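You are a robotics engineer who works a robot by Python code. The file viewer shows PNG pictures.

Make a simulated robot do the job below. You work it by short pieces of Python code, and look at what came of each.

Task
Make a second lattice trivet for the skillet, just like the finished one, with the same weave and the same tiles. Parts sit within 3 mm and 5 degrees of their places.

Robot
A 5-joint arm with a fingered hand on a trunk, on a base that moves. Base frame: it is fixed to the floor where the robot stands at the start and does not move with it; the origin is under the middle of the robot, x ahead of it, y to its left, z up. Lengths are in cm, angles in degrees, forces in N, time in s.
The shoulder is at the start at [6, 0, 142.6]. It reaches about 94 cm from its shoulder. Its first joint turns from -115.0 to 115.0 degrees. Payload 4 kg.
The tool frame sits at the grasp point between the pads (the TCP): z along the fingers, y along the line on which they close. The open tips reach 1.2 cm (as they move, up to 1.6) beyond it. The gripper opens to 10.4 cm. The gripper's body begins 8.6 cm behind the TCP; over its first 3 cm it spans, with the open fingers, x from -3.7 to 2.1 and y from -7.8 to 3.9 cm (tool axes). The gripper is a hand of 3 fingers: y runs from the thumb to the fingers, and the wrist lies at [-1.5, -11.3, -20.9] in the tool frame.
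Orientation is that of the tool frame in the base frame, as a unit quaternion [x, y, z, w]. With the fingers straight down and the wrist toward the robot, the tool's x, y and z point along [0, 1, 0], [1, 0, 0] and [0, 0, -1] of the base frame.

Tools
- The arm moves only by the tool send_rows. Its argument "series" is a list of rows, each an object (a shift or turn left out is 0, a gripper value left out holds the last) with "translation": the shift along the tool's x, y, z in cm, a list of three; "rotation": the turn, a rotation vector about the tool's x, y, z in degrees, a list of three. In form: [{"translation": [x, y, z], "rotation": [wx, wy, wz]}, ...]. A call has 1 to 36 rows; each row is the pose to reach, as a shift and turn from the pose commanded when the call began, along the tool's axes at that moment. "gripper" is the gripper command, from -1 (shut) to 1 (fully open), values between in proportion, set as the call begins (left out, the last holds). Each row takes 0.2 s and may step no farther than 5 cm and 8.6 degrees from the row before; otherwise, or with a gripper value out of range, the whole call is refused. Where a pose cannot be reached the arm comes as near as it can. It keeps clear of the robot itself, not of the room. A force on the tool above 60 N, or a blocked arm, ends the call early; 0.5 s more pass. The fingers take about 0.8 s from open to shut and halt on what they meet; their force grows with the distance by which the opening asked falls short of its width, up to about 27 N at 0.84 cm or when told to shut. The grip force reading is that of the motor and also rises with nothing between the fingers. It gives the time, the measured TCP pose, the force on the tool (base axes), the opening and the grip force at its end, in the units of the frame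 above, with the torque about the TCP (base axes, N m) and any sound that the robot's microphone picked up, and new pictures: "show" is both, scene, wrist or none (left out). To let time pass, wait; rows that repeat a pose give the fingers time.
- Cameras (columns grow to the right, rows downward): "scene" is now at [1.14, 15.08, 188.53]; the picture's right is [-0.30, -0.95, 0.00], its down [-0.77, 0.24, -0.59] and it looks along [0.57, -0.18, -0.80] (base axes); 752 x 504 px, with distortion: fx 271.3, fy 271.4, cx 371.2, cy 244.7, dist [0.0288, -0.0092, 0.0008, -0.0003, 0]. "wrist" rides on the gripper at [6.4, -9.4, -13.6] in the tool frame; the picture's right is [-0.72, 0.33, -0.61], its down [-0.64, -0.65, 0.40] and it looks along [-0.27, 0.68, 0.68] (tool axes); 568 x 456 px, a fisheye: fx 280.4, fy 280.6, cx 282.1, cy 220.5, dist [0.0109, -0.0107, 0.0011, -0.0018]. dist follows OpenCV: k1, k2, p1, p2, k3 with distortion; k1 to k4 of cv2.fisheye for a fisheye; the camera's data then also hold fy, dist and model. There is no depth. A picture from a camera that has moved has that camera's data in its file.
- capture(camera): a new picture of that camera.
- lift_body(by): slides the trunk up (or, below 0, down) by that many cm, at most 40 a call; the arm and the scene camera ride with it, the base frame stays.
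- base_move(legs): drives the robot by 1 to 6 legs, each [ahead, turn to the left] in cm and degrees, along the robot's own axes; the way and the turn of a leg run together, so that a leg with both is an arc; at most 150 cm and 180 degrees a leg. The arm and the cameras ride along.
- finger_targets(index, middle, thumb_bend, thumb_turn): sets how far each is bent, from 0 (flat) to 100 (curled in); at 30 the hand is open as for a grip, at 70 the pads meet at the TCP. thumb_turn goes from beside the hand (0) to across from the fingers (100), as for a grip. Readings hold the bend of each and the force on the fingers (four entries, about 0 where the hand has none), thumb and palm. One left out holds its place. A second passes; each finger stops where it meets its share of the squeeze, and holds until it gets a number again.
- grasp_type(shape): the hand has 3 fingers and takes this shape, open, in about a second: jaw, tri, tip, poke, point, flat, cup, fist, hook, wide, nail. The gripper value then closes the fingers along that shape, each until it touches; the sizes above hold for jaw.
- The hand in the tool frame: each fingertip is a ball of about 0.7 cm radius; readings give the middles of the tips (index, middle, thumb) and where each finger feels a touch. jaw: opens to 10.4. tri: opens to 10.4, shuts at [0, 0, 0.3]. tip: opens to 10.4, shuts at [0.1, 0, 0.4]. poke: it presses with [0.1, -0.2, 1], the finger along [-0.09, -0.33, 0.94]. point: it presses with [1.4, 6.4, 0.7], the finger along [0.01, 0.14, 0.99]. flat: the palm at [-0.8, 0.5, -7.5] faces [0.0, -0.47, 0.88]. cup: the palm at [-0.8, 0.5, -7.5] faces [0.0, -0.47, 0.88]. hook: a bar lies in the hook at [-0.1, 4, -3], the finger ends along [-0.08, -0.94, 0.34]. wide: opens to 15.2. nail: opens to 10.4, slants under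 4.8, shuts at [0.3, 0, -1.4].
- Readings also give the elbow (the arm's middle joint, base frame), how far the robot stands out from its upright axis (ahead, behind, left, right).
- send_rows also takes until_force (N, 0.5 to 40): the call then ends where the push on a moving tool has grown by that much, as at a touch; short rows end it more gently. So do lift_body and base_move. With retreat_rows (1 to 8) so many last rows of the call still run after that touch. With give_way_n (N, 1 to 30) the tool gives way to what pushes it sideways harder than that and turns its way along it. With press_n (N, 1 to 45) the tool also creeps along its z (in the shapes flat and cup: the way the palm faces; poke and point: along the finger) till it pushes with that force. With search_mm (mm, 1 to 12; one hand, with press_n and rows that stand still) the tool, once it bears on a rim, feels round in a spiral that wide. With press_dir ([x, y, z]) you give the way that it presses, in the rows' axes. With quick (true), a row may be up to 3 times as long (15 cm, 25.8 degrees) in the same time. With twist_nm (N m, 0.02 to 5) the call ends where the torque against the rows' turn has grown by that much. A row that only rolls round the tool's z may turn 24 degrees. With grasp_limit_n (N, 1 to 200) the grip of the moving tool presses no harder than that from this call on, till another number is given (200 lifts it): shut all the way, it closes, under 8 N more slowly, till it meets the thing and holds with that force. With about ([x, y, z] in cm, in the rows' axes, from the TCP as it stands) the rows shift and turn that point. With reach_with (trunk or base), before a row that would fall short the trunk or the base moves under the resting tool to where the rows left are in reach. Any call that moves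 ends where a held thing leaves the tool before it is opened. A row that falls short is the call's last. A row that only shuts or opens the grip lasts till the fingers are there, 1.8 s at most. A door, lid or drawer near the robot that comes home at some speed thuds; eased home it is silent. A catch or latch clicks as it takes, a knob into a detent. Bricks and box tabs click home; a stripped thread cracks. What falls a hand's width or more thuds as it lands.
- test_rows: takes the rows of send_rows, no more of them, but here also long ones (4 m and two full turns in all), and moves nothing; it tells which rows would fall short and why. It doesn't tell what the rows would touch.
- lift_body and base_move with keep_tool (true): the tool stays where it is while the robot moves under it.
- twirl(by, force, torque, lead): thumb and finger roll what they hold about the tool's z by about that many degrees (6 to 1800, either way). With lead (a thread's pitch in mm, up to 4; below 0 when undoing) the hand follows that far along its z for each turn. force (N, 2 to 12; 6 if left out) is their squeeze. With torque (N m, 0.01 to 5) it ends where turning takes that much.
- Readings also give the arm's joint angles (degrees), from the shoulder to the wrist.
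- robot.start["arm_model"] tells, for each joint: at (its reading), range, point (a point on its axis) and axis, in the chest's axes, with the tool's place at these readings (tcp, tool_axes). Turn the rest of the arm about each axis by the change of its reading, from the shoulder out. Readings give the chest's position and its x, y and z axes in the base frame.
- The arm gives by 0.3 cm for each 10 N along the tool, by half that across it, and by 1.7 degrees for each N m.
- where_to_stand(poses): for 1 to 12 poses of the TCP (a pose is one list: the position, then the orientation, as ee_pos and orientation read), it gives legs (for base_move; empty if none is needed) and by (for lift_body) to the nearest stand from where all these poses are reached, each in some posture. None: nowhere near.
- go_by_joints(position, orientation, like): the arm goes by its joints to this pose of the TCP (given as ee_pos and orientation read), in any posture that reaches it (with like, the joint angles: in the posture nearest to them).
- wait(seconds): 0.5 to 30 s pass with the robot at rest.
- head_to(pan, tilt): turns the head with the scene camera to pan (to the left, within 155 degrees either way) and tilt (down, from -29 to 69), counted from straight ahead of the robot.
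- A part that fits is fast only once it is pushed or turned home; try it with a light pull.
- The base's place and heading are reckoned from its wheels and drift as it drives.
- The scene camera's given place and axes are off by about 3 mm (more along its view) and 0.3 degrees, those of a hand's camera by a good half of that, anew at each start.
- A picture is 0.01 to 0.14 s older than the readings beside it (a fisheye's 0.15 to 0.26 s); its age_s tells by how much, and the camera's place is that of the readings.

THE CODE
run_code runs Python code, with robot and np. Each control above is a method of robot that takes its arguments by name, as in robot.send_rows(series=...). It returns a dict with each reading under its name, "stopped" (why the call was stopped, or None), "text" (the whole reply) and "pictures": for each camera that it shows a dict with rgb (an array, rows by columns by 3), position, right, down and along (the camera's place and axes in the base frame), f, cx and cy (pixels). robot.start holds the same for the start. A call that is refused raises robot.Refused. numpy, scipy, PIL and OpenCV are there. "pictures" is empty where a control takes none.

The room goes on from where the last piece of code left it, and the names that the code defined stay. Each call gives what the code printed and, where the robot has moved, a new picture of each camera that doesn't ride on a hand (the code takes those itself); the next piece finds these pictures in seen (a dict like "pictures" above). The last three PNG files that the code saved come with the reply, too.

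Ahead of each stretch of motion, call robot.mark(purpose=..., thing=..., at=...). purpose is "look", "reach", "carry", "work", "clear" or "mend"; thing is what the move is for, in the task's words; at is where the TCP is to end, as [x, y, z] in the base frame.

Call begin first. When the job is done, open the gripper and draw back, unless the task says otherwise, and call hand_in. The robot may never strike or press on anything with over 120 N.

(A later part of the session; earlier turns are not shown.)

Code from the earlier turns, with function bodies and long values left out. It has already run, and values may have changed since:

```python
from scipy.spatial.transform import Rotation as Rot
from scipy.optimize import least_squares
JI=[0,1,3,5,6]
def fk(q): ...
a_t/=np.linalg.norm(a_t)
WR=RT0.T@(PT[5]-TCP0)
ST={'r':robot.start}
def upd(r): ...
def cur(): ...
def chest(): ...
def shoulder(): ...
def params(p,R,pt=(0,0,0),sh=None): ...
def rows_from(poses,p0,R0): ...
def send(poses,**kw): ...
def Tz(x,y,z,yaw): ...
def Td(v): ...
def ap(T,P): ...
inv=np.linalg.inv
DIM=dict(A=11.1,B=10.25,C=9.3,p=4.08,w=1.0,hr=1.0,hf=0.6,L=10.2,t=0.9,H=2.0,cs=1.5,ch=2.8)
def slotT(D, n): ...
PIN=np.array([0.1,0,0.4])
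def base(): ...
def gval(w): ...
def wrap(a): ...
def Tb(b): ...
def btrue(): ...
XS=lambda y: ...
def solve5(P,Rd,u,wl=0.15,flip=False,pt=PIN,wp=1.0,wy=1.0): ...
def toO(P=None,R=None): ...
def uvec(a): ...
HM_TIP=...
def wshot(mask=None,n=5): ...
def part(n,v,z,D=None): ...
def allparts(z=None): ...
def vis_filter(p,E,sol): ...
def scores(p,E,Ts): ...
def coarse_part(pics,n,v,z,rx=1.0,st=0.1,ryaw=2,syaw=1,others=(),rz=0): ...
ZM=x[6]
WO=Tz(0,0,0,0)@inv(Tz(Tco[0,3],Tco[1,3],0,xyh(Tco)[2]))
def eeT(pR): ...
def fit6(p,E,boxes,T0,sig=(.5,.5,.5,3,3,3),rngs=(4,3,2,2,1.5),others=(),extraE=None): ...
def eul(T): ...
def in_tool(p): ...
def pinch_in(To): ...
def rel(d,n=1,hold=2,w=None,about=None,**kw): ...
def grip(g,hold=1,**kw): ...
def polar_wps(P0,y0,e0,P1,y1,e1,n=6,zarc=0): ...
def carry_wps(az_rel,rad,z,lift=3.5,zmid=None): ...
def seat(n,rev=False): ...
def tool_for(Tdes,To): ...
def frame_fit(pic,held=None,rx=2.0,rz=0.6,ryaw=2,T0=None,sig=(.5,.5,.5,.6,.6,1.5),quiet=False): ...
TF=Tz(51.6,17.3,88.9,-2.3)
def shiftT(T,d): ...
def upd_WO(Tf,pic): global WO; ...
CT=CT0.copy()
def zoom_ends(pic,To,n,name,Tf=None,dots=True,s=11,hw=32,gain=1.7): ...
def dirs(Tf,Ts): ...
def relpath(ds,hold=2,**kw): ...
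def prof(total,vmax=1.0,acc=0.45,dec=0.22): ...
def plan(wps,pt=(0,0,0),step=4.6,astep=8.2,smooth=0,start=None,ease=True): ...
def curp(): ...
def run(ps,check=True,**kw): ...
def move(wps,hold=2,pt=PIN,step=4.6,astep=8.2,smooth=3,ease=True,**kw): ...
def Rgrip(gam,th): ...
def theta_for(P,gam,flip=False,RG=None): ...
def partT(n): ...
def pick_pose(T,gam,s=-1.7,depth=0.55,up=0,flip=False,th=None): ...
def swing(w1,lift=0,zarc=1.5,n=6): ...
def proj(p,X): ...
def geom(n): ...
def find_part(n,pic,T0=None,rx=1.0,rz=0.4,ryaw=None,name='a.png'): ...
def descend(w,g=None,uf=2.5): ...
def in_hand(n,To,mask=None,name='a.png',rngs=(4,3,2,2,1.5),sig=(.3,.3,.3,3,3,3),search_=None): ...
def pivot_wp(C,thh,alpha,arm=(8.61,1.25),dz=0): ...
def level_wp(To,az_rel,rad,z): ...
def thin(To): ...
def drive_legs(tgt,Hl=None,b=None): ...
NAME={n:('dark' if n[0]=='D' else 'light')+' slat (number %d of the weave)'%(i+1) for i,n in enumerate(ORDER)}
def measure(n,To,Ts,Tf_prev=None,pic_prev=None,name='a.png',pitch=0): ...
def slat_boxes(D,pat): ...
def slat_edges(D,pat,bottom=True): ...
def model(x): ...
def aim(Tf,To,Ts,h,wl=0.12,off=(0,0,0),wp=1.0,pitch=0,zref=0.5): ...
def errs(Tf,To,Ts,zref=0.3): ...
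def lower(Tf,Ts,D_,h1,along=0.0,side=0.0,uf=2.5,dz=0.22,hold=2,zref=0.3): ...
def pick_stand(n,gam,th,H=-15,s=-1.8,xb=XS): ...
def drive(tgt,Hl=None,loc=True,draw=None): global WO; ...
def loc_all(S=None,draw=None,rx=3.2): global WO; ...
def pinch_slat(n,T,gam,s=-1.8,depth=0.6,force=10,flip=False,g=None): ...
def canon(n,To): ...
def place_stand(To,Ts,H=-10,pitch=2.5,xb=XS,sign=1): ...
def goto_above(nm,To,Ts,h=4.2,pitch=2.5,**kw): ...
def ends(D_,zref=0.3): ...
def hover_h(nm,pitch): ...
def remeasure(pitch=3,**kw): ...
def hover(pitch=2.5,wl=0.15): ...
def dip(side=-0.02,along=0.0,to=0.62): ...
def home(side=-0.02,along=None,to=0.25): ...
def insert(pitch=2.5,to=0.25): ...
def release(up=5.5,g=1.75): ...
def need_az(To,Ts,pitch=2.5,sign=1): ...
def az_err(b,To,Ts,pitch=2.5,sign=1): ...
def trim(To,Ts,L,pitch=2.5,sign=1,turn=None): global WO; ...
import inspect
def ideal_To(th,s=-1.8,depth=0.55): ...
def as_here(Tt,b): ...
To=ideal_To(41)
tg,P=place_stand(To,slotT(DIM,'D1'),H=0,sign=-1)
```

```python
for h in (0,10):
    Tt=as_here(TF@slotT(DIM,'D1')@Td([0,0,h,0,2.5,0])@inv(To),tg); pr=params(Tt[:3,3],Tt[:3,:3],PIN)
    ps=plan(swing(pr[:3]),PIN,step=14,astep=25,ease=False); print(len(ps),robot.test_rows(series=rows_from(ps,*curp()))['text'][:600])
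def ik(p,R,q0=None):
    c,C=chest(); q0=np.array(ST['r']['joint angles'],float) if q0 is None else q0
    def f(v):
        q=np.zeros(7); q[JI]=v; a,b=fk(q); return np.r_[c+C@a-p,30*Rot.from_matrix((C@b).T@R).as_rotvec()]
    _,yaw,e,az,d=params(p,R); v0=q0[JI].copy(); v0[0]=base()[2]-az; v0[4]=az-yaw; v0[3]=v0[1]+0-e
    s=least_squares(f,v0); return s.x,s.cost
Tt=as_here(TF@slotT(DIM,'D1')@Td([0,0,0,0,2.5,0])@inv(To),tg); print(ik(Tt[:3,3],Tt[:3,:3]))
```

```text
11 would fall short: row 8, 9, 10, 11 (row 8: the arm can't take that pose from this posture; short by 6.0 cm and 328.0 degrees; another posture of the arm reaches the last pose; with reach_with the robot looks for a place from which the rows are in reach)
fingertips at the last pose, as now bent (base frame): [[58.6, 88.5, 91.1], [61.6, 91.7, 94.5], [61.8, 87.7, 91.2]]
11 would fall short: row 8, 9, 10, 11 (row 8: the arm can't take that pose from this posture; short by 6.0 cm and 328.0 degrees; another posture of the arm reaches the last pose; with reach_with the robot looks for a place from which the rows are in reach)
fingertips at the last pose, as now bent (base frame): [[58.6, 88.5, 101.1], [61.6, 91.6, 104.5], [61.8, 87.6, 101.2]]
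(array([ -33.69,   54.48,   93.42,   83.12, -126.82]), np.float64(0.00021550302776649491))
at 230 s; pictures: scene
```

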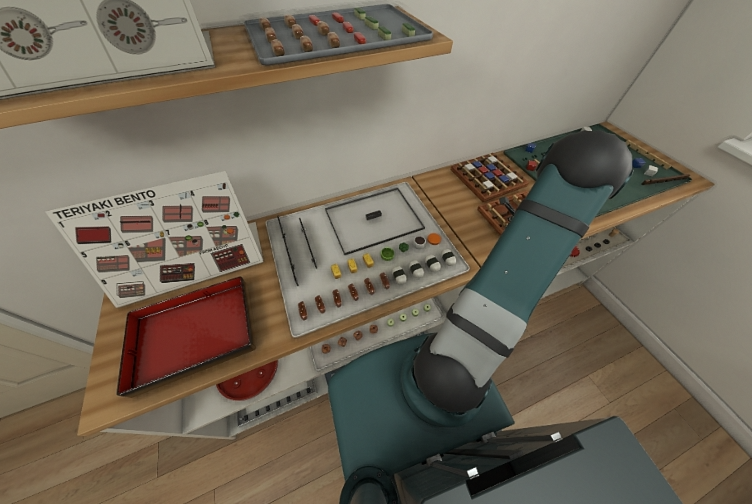

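```python
def rows_from(poses,p0,R0):
    out=[]; prev=np.zeros(3)
    for p,R in poses:
        v=np.degrees(Rot.from_matrix(R0.T@R).as_rotvec()); n=np.linalg.norm(v)
        if n>1e-6:
            v2=v/n*(n-360)
            if np.linalg.norm(v2-prev)<np.linalg.norm(v-prev): v=v2
        prev=v; out.append({'translation':[float(u) for u in R0.T@(p-p0)],'rotation':[float(u) for u in v]})
    return out
for h in (0,10):
    Tt=as_here(TF@slotT(DIM,'D1')@Td([0,0,h,0,2.5,0])@inv(To),tg); pr=params(Tt[:3,3],Tt[:3,:3],PIN)
    ps=plan(swing(pr[:3]),PIN,step=14,astep=25,ease=False); print(len(ps),robot.test_rows(series=rows_from(ps,*curp()))['text'][:600])
```

```text
11 would fall short: row 11 (row 11: the arm can't take that pose from this posture; short by 4.6 cm and 30.0 degrees; another posture of the arm reaches the last pose; with reach_with the robot looks for a place from which the rows are in reach)
fingertips at the last pose, as now bent (base frame): [[58.6, 88.5, 91.1], [61.6, 91.7, 94.5], [61.8, 87.7, 91.2]]
11 would fall short: row 11 (row 11: the arm can't take that pose from this posture; short by 4.0 cm and 27.0 degrees; another posture of the arm reaches the last pose; with reach_with the robot looks for a place from which the rows are in reach)
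fingertips at the last pose, as now bent (base frame): [[58.6, 88.5, 101.1], [61.6, 91.6, 104.5], [61.8, 87.6, 101.2]]
at 230 s; pictures: scene
```

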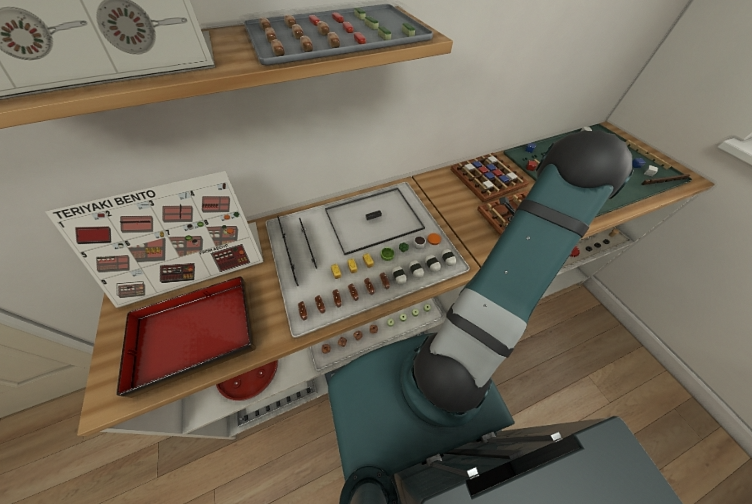

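```python
Tt=as_here(TF@slotT(DIM,'D1')@Td([0,0,0,0,2.5,0])@inv(To),tg); pr=params(Tt[:3,3],Tt[:3,:3],PIN)
ps=plan(swing(pr[:3]),PIN,step=4.8,astep=8.2,ease=False); rw=rows_from(ps,*curp()); print(len(ps),robot.test_rows(series=rw[:36])['text'][:600])
print(np.round([r['rotation'] for r in rw]))
for p_,R_ in ps[::4]: print(ik(p_,R_))
print(robot.where_to_stand(poses=[list(Tt[:3,3])+list(Rot.from_matrix(Tt[:3,:3]).as_quat())])['text'][:300])
```

```text
34 every row is in reach
fingertips at the last pose, as now bent (base frame): [[58.6, 88.5, 91.1], [61.6, 91.7, 94.5], [61.8, 87.7, 91.2]]
[[   4.   -5.   -5.]
 [   8.   -9.  -11.]
 [  12.  -13.  -16.]
 [  15.  -17.  -22.]
 [  19.  -21.  -28.]
 [  23.  -25.  -34.]
 [  27.  -28.  -41.]
 [  30.  -31.  -47.]
 [  34.  -34.  -53.]
 [  38.  -36.  -60.]
 [  41.  -39.  -67.]
 [  45.  -41.  -74.]
 [  48.  -43.  -81.]
 [  52.  -45.  -88.]
 [  55.  -47.  -95.]
 [  58.  -48. -102.]
 [  62.  -49. -110.]
 [  65.  -50. -117.]
 [  69.  -51. -124.]
 [  72.  -51. -132.]
 [  76.  -51. -139.]
 [  79.  -50. -147.]
 [  83.  -50. -154.]
 [  87.  -48. -162.]
 [  91.  -46. -169.]
 [  95.  -44. -176.]
 [ 100.  -41. -183.]
 [ 104.  -37. -190.]
 [ 109.  -32. -197.]
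 [ 115.  -26. -203.]
 [ 121.  -18. -209.]
 [ 128.   -9. -214.]
 [ 135.    1. -218.]
 [ 142.   14. -220.]]
(array([ 52.55,  39.46, 113.17, -26.13,  37.73]), np.float64(9.89753253416735e-07))
(array([ 42.15,  35.14, 110.66,  -6.15,  16.57]), np.float64(4.682812730567252e-06))
(array([ 31.9 ,  34.11, 106.77,  11.54,  -3.81]), np.float64(1.070732743551804e-05))
(array([ 21.39,  35.7 , 102.02,  27.21, -23.33]), np.float64(1.7943700680833034e-05))
(array([ 10.56,  38.74,  97.55,  41.01, -42.2 ]), np.float64(2.490198590125968e-05))
(array([  0.19,  41.72,  95.65,  52.29, -61.46]), np.float64(3.020667664306887e-05))
(array([-10.31,  45.19,  94.4 ,  62.5 , -80.8 ]), np.float64(3.3507565077176995e-05))
(array([ -20.95,   49.09,   93.61,   72.04, -100.51]), np.float64(3.45830686486386e-05))
(array([ -30.97,   53.15,   93.83,   80.73, -121.58]), np.float64(3.426847698681297e-05))
legs: []
by: 0.0
at 230 s; pictures: scene
```

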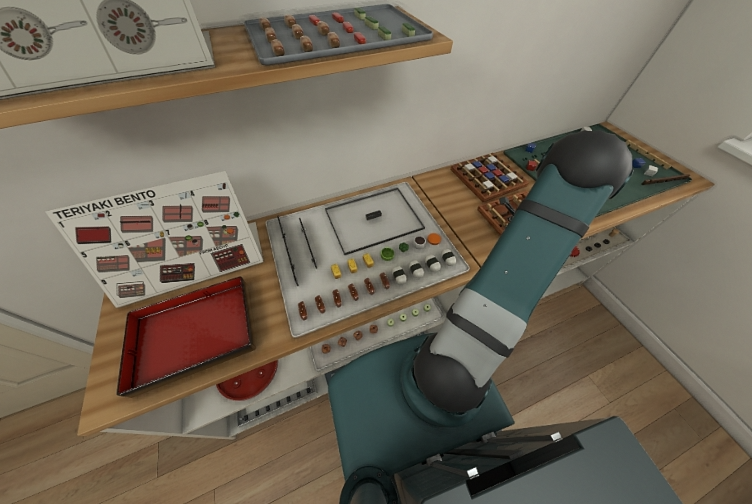

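```python
def run(ps,check=True,**kw):
    ref=curp(); chunks=[]; c=[]; r0=ref
    for q in ps:
        if len(c)>=36 or (c and Rot.from_matrix(r0[1].T@q[1]).magnitude()>np.radians(165)): chunks.append(c); r0=c[-1]; c=[]
        c.append(q)
    chunks.append(c)
    if check:
        sub=ps if len(ps)<=36 else [ps[int(round(i))] for i in np.linspace(1,len(ps)-1,36)]
        t=robot.test_rows(series=rows_from(sub,*ref))['text']
        if not t.startswith('every row'): print(t); raise Exception('not in reach')
    for i,c in enumerate(chunks):
        r=upd(robot.send_rows(series=rows_from(c,*ref),**kw)); ref=c[-1]; kw.pop('gripper',None)
        if r['stopped']: print('STOPPED',r['stopped']); break
    return r
tg=pick_stand('D1',-90,40.5,H=-15,s=-1.8,xb=lambda y:XS(y)+0.8)
robot.mark(purpose='reach',thing=NAME['D1'],at=list(ap(inv(WO),[66.5,-28.9,94.8])))
drive(tg,draw='a.png')
w=pick_pose(partT('D1'),-90,s=-1.8,up=5)
```

```text
D1 stand (array([ 9.24, 36.82]), np.float64(-54.015360771513954), np.float64(63.77033431492715), np.float64(104.9801323267992))
legs [[-10.0, -84.6], [43.9, 0.0], [9.1, 76.8]] stopped None plan [  9.24  36.82 -15.  ] odo [ 10.53  35.73 -17.63]
loc score 0.44 inl 0.77 base true [  8.94  35.71 -17.31]
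theta 42.0 (free 42.0) lean 0.0 wrist dist 62.8 [ 72.44 -33.05  89.77]
at 239 s; pictures: scene, a.png
```

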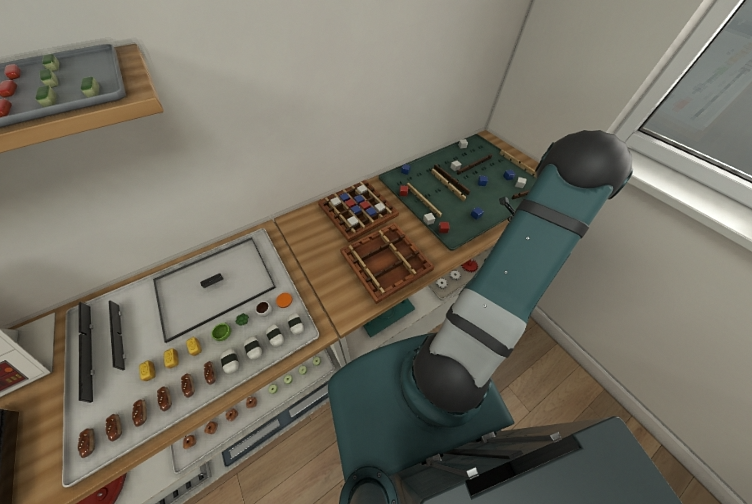

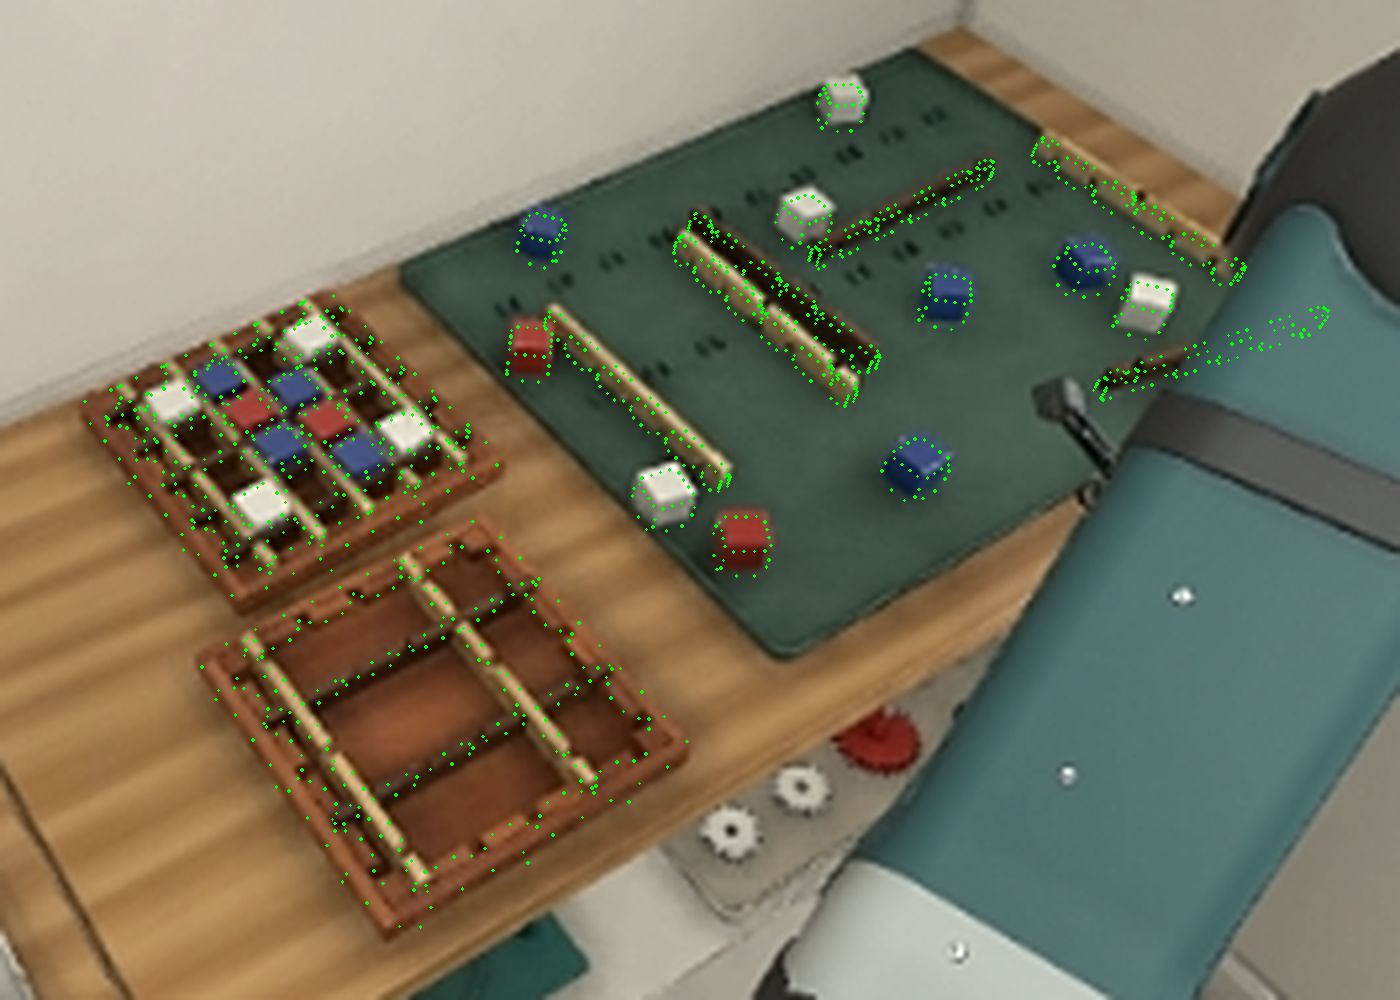

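```python
robot.mark(purpose='reach',thing=NAME['D1'],at=list(w[0]))
move(swing(w,zarc=1.0,n=3),hold=3,gripper=gval(1.38))
print(ST['r']['fingertips'])
pic=wshot(HM_TIP); T=find_part('D1',pic,rx=1.5); T3=find_part('L3',pic,rx=1.5,name='b.png'); print((inv(T)@T3)[:3,3],eul(inv(T)@T3))
```

```text
t 241.7 rows 10 at [ 72.02 -33.    94.9 ] err [-0.42  0.05  0.13] yaw -0.20 e 0.11 F [0.25, 0.06, 0.08] ff [0.0, 0.1, 0.1, 0.0, 0.0, 0.1] w 1.54
[[0.06, 1.38, 0.38], [-0.9, -0.4, -4.7], [-0.01, -1.54, 0.26]]
D1 score 0.51 inl 0.90 n 101 [ 74.43 -33.03  88.38] [-0.01 -0.01 -4.35] moved [0.19 0.18 0.02]
L3 score 0.73 inl 0.95 n 155 [ 73.02 -29.41  88.49] [ -0.16   0.2  173.  ] moved [-0.07 -0.24  0.13]
[-1.69  3.49  0.11] [ -0.17   0.18 177.36]
at 242 s; pictures: scene, a.png, b.png
```

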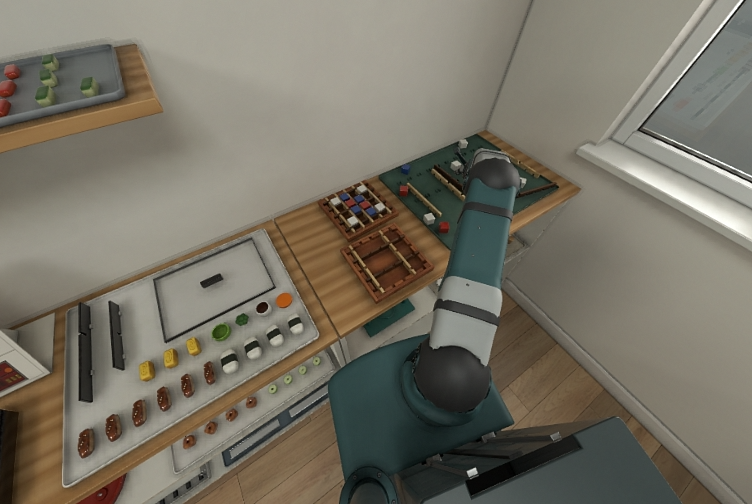

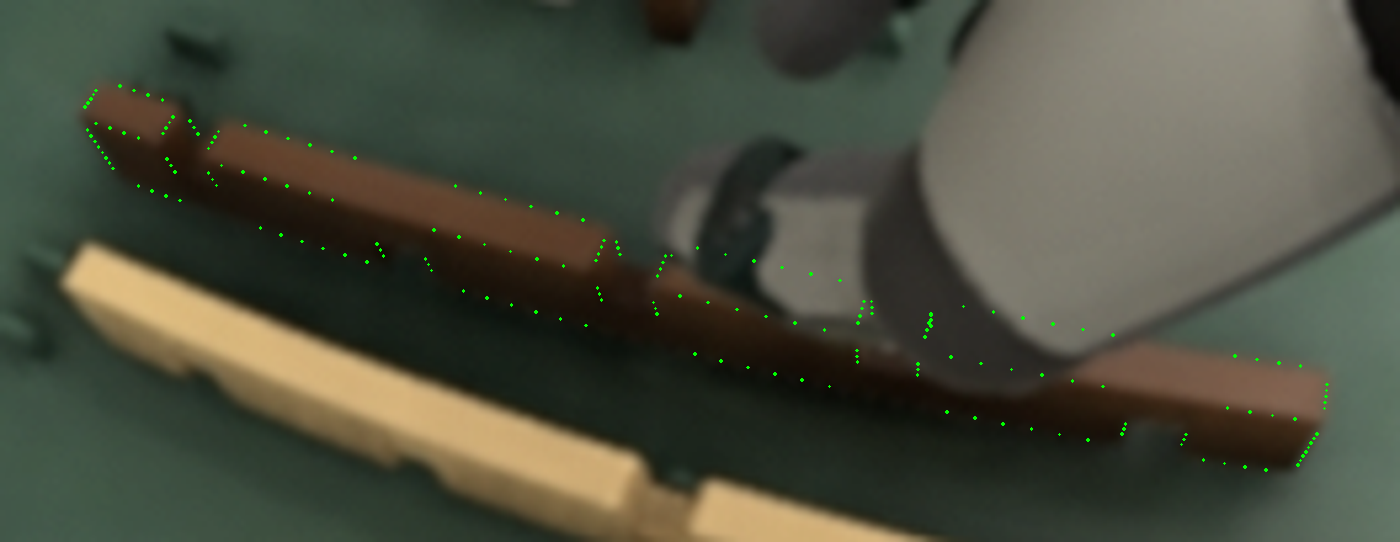

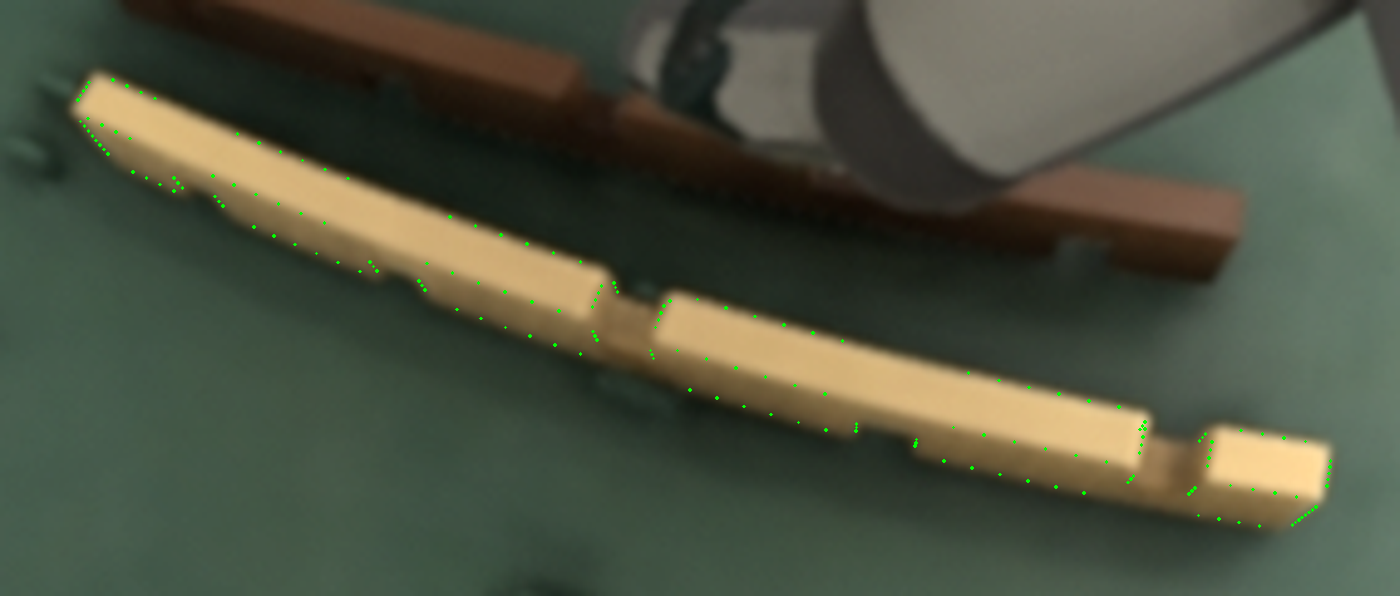

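```python
def pinch2(n,T,gam,s=-1.8,depth=0.55,force=10,flip=False,up=1.6,th=None):
    w=pick_pose(T,gam,s=s,depth=depth,flip=flip,up=up,th=th)
    robot.mark(purpose='reach',thing=NAME[n],at=list(w[0]-[0,0,up]))
    move([w],hold=3,step=1.5)
    To,pic=in_hand(n,inv(eeT(cur()))@T,mask=HM_TIP,search_=(0,0),sig=(.3,.3,.3,.5,.5,1),name='b.png')
    tp=np.array(ST['r']['fingertips']); mid=ap(inv(To),(tp[0]+tp[2])/2); c=pinch_in(To); sg=np.sign(To[0,0])
    d=np.array([sg*s-c[0],-(mid[1]+c[1])/2,DIM['H']-depth-c[2]]); print('correction',d)
    if np.abs(d[:2]).max()>0.7 or abs(d[2]+up)>0.7: raise Exception('far off')
    R=(eeT(cur())@To)[:3,:3]; k=int(np.ceil(-d[2]/0.45)); e0=eeT(cur())
    r=relpath([R@np.r_[d[:2],d[2]*i/k] for i in range(1,k+1)],hold=2,until_force=2.5)
    if r['stopped']: raise Exception('touched on the way down')
    return inv(eeT(cur()))@e0@To
To=pinch2('D1',T,-90,s=-1.8,depth=0.5)
To,pic=in_hand('D1',To,search_=(0,0),sig=(.3,.3,.3,.5,.5,1))
```

```text
theta 42.0 (free 42.0) lean 0.0 wrist dist 63.3 [ 72.64 -32.89  89.84]
t 243.6 rows 6 at [ 72.95 -32.9   91.29] err [ 0.31 -0.02 -0.15] yaw -0.02 e -0.10 F [-0.09, 0.19, -0.18] ff [0.0, 0.0, 0.0, 0.0, 0.1, 0.1] w 1.54
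in hand: score 0.53 inl 0.89 n 109 pinch in part [-1.5  -0.    2.86] world angles [ 0.02  0.15 -4.48]
correction [-0.3  -0.04 -1.4 ]
t 245.0 moved [-0.3  -0.03 -1.44] z 89.85 F [0.17, 0.32, -0.32] ff [0.0, 0.0, 0.0, 0.0, 0.0, 0.1] w 1.54
in hand: score 0.53 inl 0.86 n 98 pinch in part [-1.77  0.02  1.57] world angles [ 0.08 -0.14 -4.31]
at 245 s; pictures: scene, b.png, a.png
```

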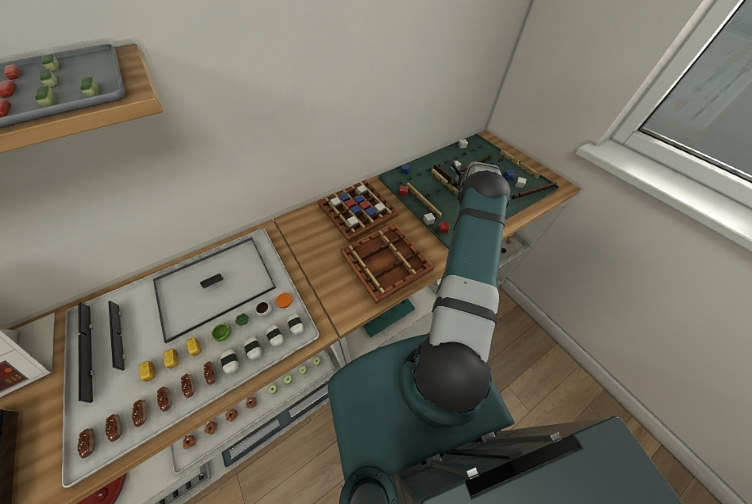

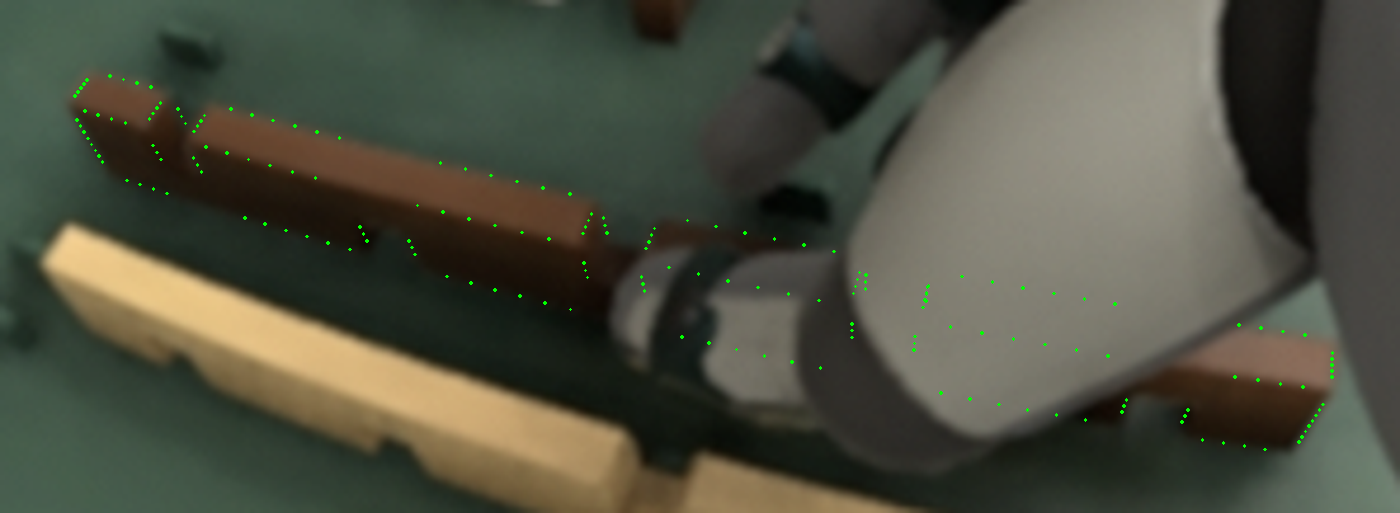

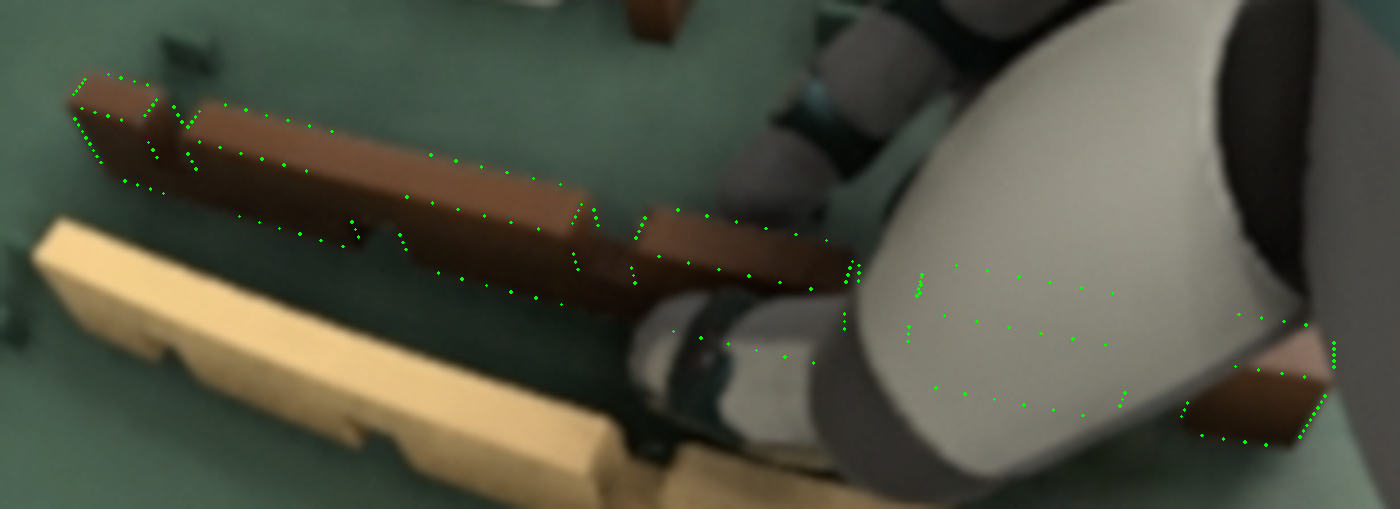

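```python
grip(-1,grasp_limit_n=10)
def level_wp(To,az_rel,rad,z,sign=1):
    sh=shoulder(); P=np.r_[sh[:2]+rad*uvec(base()[2]+az_rel)[:2],z]
    def f(g):
        R=Tz(0,0,0,g[0])[:3,:3]@To[:3,:3].T; a_=sign*R@a_t; d=P+R@(WR-PIN)-sh; return [wrap(np.degrees(np.arctan2(a_[1],a_[0])-np.arctan2(d[1],d[0])))]
    g=min([least_squares(f,[g0]) for g0 in (0,120,-120)],key=lambda s:s.cost).x[0]; R=Tz(0,0,0,g)[:3,:3]@To[:3,:3].T
    _,yaw,e,az,d=params(P-R@PIN,R,PIN); print('wrist dist %.1f az %.1f'%(d,az)); return (P,yaw,e)
def clear(wps,To,n=None):
    ps=plan(wps,PIN,4.6,8.2,3); C_=np.array([(x,0,z) for x in (-10.3,10.3) for z in (0,2)]); out=[]
    for p_,R_ in ps:
        Tt=eeT((p_,R_)); c=ap(WO@Tt@To,C_); k=c[:,2].argmin(); out.append(np.r_[c[k],ap(WO@Tt,CT[:3,3]),params(p_,R_,PIN)[4]])
    print(np.round(out,0).astype(int)[::2].tolist(),len(ps))
w=level_wp(To,32,40,100,sign=-1); wps=swing(w,lift=5,zarc=6); clear(wps,To)
```

```text
t 246.1 None w 0.7 gf 9.1 ff [6.3, 0.0, 0.0, 0.0, 4.1, 0.1] tips [[0.08, 1.04, 0.42], [-0.88, -0.35, -4.9], [0.09, -0.7, 0.21]] F [-0.03, -0.39, 0.29]
wrist dist 58.5 az 17.3
[[58, -29, 89, 63, -19, 106, 63], [80, -25, 93, 65, -16, 111, 62], [80, -16, 92, 68, -11, 113, 62], [80, -9, 92, 70, -6, 114, 62], [79, -2, 92, 71, 0, 116, 63], [76, 5, 92, 72, 5, 117, 63], [73, 10, 93, 73, 10, 118, 64], [70, 15, 94, 72, 14, 119, 65], [66, 19, 95, 72, 19, 120, 65], [63, 22, 97, 71, 22, 120, 65], [60, 24, 98, 70, 26, 121, 65], [57, 25, 99, 69, 29, 121, 64], [55, 26, 100, 68, 32, 121, 64], [54, 27, 101, 67, 34, 121, 63], [69, 40, 101, 66, 37, 120, 62], [65, 45, 100, 65, 39, 119, 61], [60, 49, 99, 65, 42, 117, 59], [57, 51, 99, 64, 44, 115, 59], [50, 32, 98, 64, 45, 115, 59]] 37
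at 246 s; pictures: scene
```

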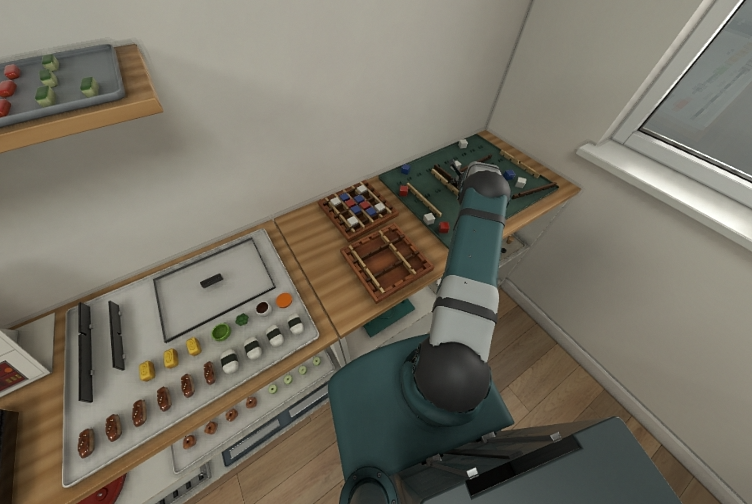

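```python
c=robot.capture(camera='wrist'); print({k:c[k] for k in c if k in('grip_width','finger forces','fingertips','t')})
To,pic=in_hand('D1',To,search_=(0,0),sig=(.3,.3,.3,2,.5,2))
w=level_wp(To,32,36,101,sign=-1); wps=swing(w,lift=9,zarc=5); clear(wps,To)
```

```text
{}
in hand: score 0.50 inl 0.84 n 99 pinch in part [-1.79  0.23  1.58] world angles [ 0.72  0.   -3.8 ]
wrist dist 54.6 az 17.9
[[79, -29, 89, 63, -19, 106, 63], [79, -28, 96, 63, -18, 113, 62], [80, -20, 96, 66, -13, 115, 62], [80, -12, 95, 69, -7, 117, 62], [79, -4, 95, 70, -2, 118, 62], [76, 3, 94, 71, 3, 119, 62], [74, 9, 95, 72, 8, 120, 63], [70, 14, 96, 71, 13, 121, 63], [66, 18, 97, 70, 17, 121, 63], [63, 21, 98, 69, 21, 122, 64], [59, 23, 99, 68, 25, 122, 63], [56, 25, 100, 67, 28, 122, 62], [54, 26, 101, 66, 31, 122, 62], [51, 27, 102, 64, 33, 122, 61], [50, 28, 102, 63, 36, 121, 59], [64, 42, 101, 62, 38, 120, 58], [59, 46, 100, 62, 40, 119, 57], [54, 49, 100, 61, 42, 117, 55], [52, 51, 99, 60, 43, 116, 55]] 38
at 246 s; pictures: a.png
```

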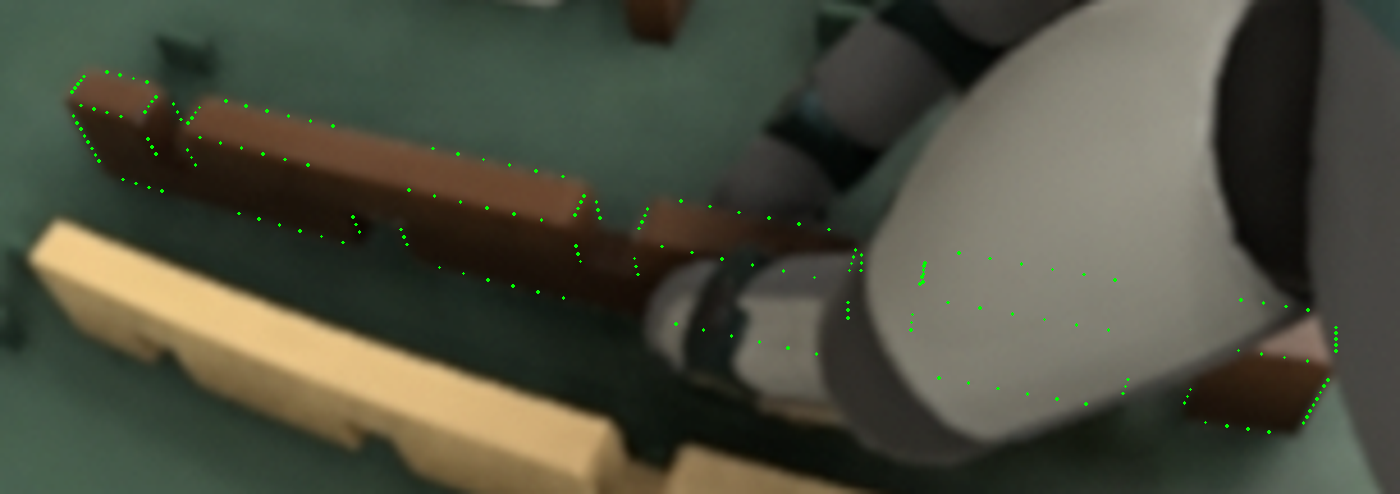

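```python
robot.mark(purpose='carry',thing=NAME['D1'],at=list(w[0]))
P,yaw,e,_,_=params(*cur(),PIN); move([(P+[0,0,7],yaw,e)],hold=2,step=3); print(ST['r']['fingertips'],ST['r']['grasp_force'])
To,pic=in_hand('D1',To,search_=(4,4))
```

```text
t 247.9 rows 6 at [ 72.62 -32.89  96.88] err [-0.01  0.1   0.03] yaw 0.01 e -0.00 F [0.08, 0.05, -0.34] ff [8.1, 0.1, 0.0, 0.0, 8.1, 0.0] w 0.7
[[0.09, 0.99, 0.39], [-0.82, -0.32, -5.92], [0.09, -0.7, 0.21]] 10.5
in hand: score 0.52 inl 0.79 n 107 pinch in part [-1.8   0.11  1.48] world angles [ 1.24  1.31 -2.17]
at 248 s; pictures: scene, a.png
```

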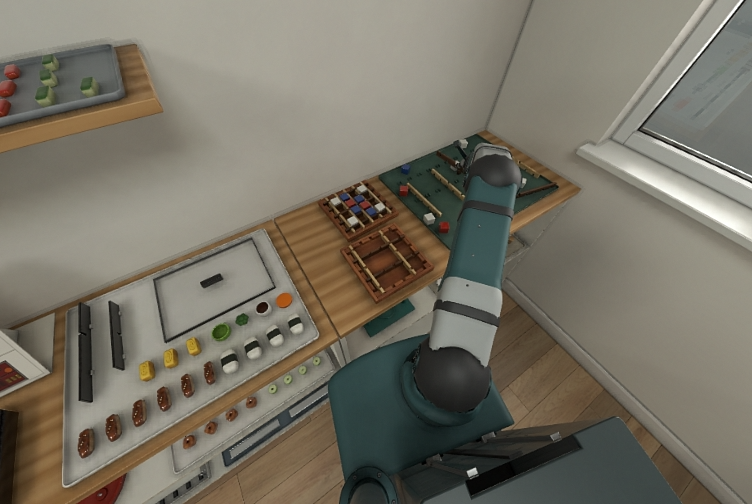

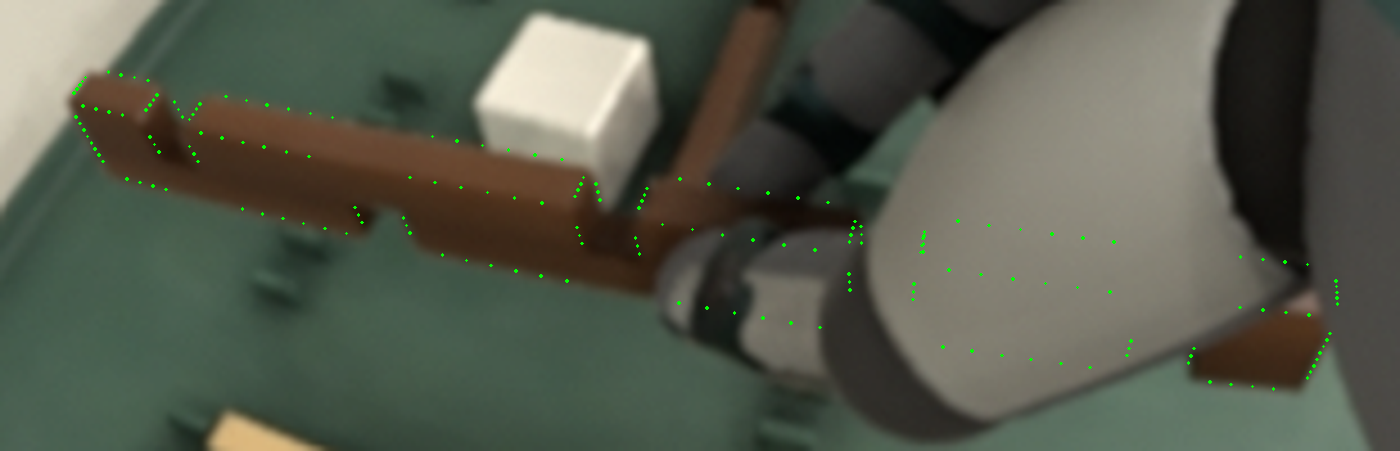

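```python
w=level_wp(To,32,36,101,sign=-1); wps=swing(w,lift=2.5,zarc=5); clear(wps,To)
robot.mark(purpose='carry',thing=NAME['D1'],at=list(w[0]))
move(wps,hold=3)
To,pic=in_hand('D1',To,search_=(6,4)); nm,To,Ts=canon('D1',To); print(nm,thin(To)); tg,P=place_stand(To,Ts,H=0,sign=-1); print(drive_legs(tg))
```

```text
wrist dist 55.0 az 17.9
[[79, -29, 96, 63, -19, 113, 62], [80, -22, 97, 65, -15, 115, 62], [80, -14, 96, 68, -9, 117, 62], [79, -7, 95, 70, -4, 118, 62], [77, 0, 95, 71, 1, 119, 62], [74, 7, 95, 71, 6, 120, 63], [71, 12, 96, 72, 11, 121, 64], [67, 16, 97, 71, 15, 121, 64], [64, 20, 98, 70, 20, 122, 64], [60, 22, 99, 69, 23, 122, 64], [57, 24, 100, 68, 26, 122, 63], [54, 25, 101, 66, 30, 123, 62], [52, 26, 102, 65, 32, 122, 61], [51, 27, 102, 64, 35, 122, 60], [66, 40, 102, 63, 37, 121, 59], [61, 45, 101, 62, 39, 119, 58], [56, 48, 100, 61, 41, 117, 56], [53, 50, 100, 61, 43, 116, 55], [46, 31, 100, 60, 44, 115, 55]] 37
t 256.6 rows 37 at [ 59.19  39.15 100.97] err [-0.25 -0.1  -0.03] yaw 0.21 e -0.11 F [-0.22, 0.32, 0.06] ff [8.2, 0.1, 0.0, 0.0, 8.4, 0.0] w 0.46
in hand: score 0.43 inl 0.78 n 77 pinch in part [-1.75 -0.04  1.23] world angles [   1.51   -4.08 -113.06]
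D1 39.24436915777696
place stand [43.61 19.32 91.95] (array([7.41, 3.6 ]), np.float64(34.076198282124395), np.float64(51.888658996815934), np.float64(107.59108396735964))
[[np.float64(-8.75814513444084), np.float64(-74.48610064354891)], [np.float64(34.34958973756755), 0], [np.float64(6.857311840516122), np.float64(91.80000000000001)]]
at 257 s; pictures: scene, a.png
```

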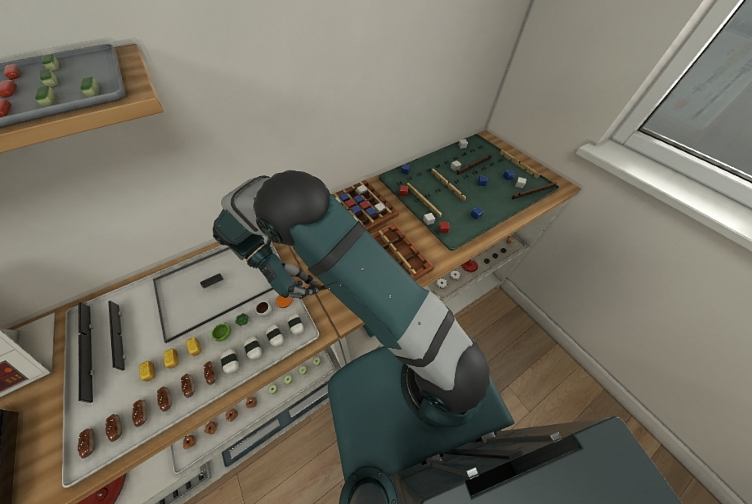

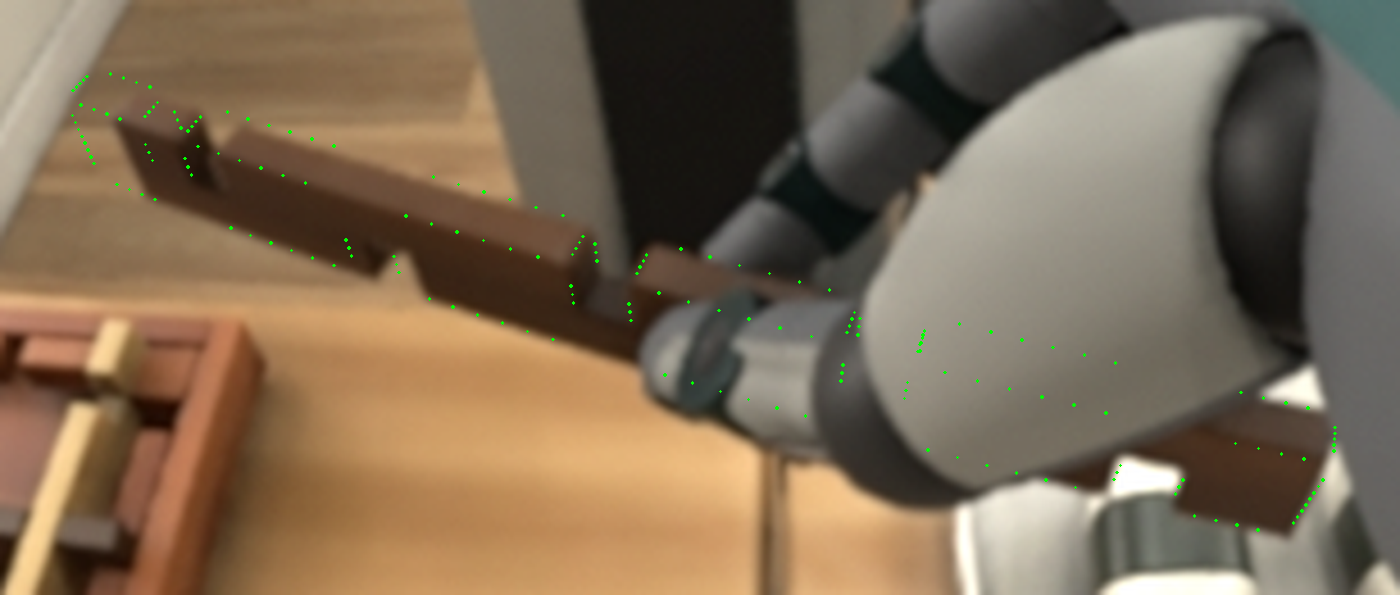

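```python
To,pic=in_hand('D1',ideal_To(42,depth=0.5),search_=(8,10)); To,pic=in_hand('D1',To); print(thin(To),ST['r']['fingertips']); print(eul(inv(ideal_To(42,depth=0.5))@To))
tg,P=place_stand(To,Ts,H=0,sign=-1)
```

```text
in hand: score 0.66 inl 0.77 n 115 pinch in part [-1.88  0.12  1.44] world angles [   3.02    1.1  -116.07]
in hand: score 0.65 inl 0.77 n 115 pinch in part [-1.88  0.12  1.44] world angles [   3.37    1.07 -116.05]
44.43130092699731 [[0.09, 0.99, 0.39], [-0.89, -0.13, -5.9], [0.23, -0.78, 0.27]]
[ 4.63  2.47 -5.53]
place stand [43.78 19.43 92.17] (array([ 7.28, -0.49]), np.float64(39.42200737976033), np.float64(55.569607270307124), np.float64(106.15985148217499))
at 257 s; pictures: a.png
```

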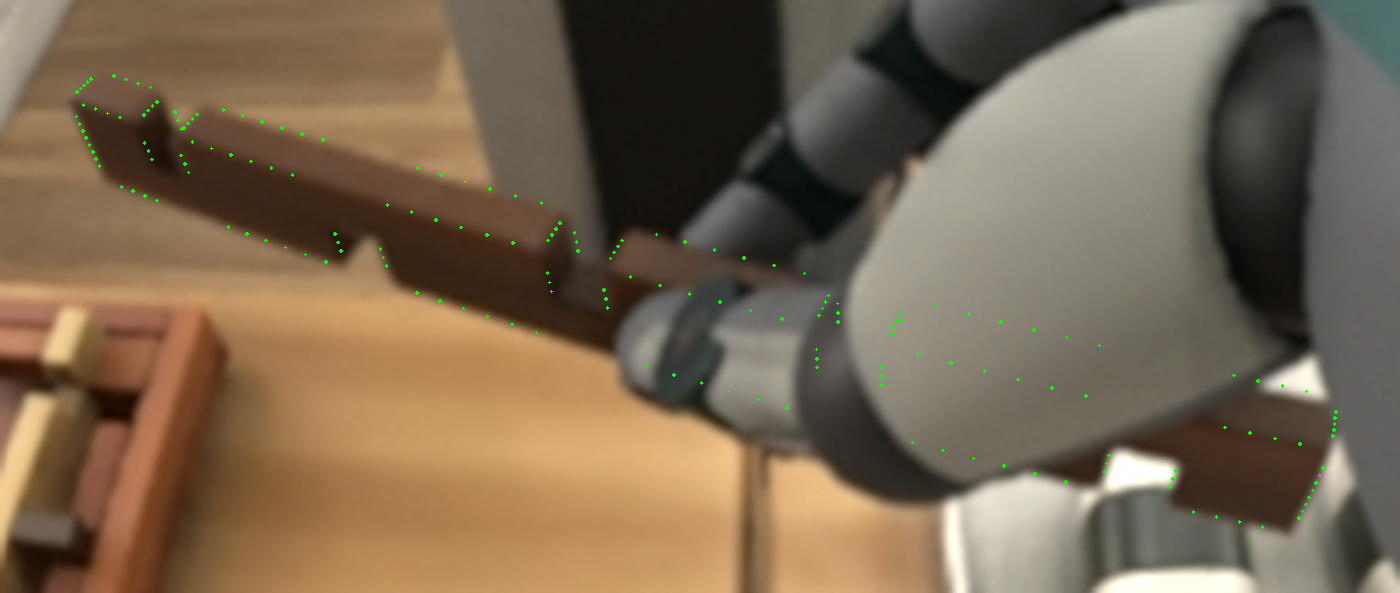

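```python
robot.mark(purpose='carry',thing=NAME['D1'],at=list(ap(inv(WO),P+[0,0,3])))
drive(tg+[0,1.5,0])
To,pic=in_hand('D1',To,search_=(6,9)); print(eul(inv(ideal_To(42,depth=0.5))@To)); print('az err',az_err(btrue(),To,Ts,2.5,-1))
w=aim(inv(eeT(cur()))@inv(WO)@TF,To,Ts,4.2,pitch=2.5,wl=0.2); print(w,params(*cur(),PIN))
```

```text
legs [[-8.8, -74.5], [37.0, 0.0], [6.8, 91.8]] stopped None plan [7.28 1.01 0.  ] odo [10.49  1.25  6.89]
loc score 0.27 inl 0.81 base true [9.24 1.12 7.36]
in hand: score 0.63 inl 0.84 n 104 pinch in part [-1.78  0.04  1.46] world angles [ -0.97   1.41 -88.11]
[ 0.32  2.73 -2.02]
az err 0.29589337056680165
aim: lean 0.23 pitch -0.01 yaw 0.00, wrist dist 52.3
(array([53.69, 16.09, 94.89]), np.float64(157.48914693482357), np.float64(-53.342361724213845)) (array([ 53.46,  21.58, 100.92]), np.float64(165.22380781776644), np.float64(-54.952867038072895), np.float64(41.99861151264952), np.float64(54.84227462494937))
at 266 s; pictures: scene, a.png
```

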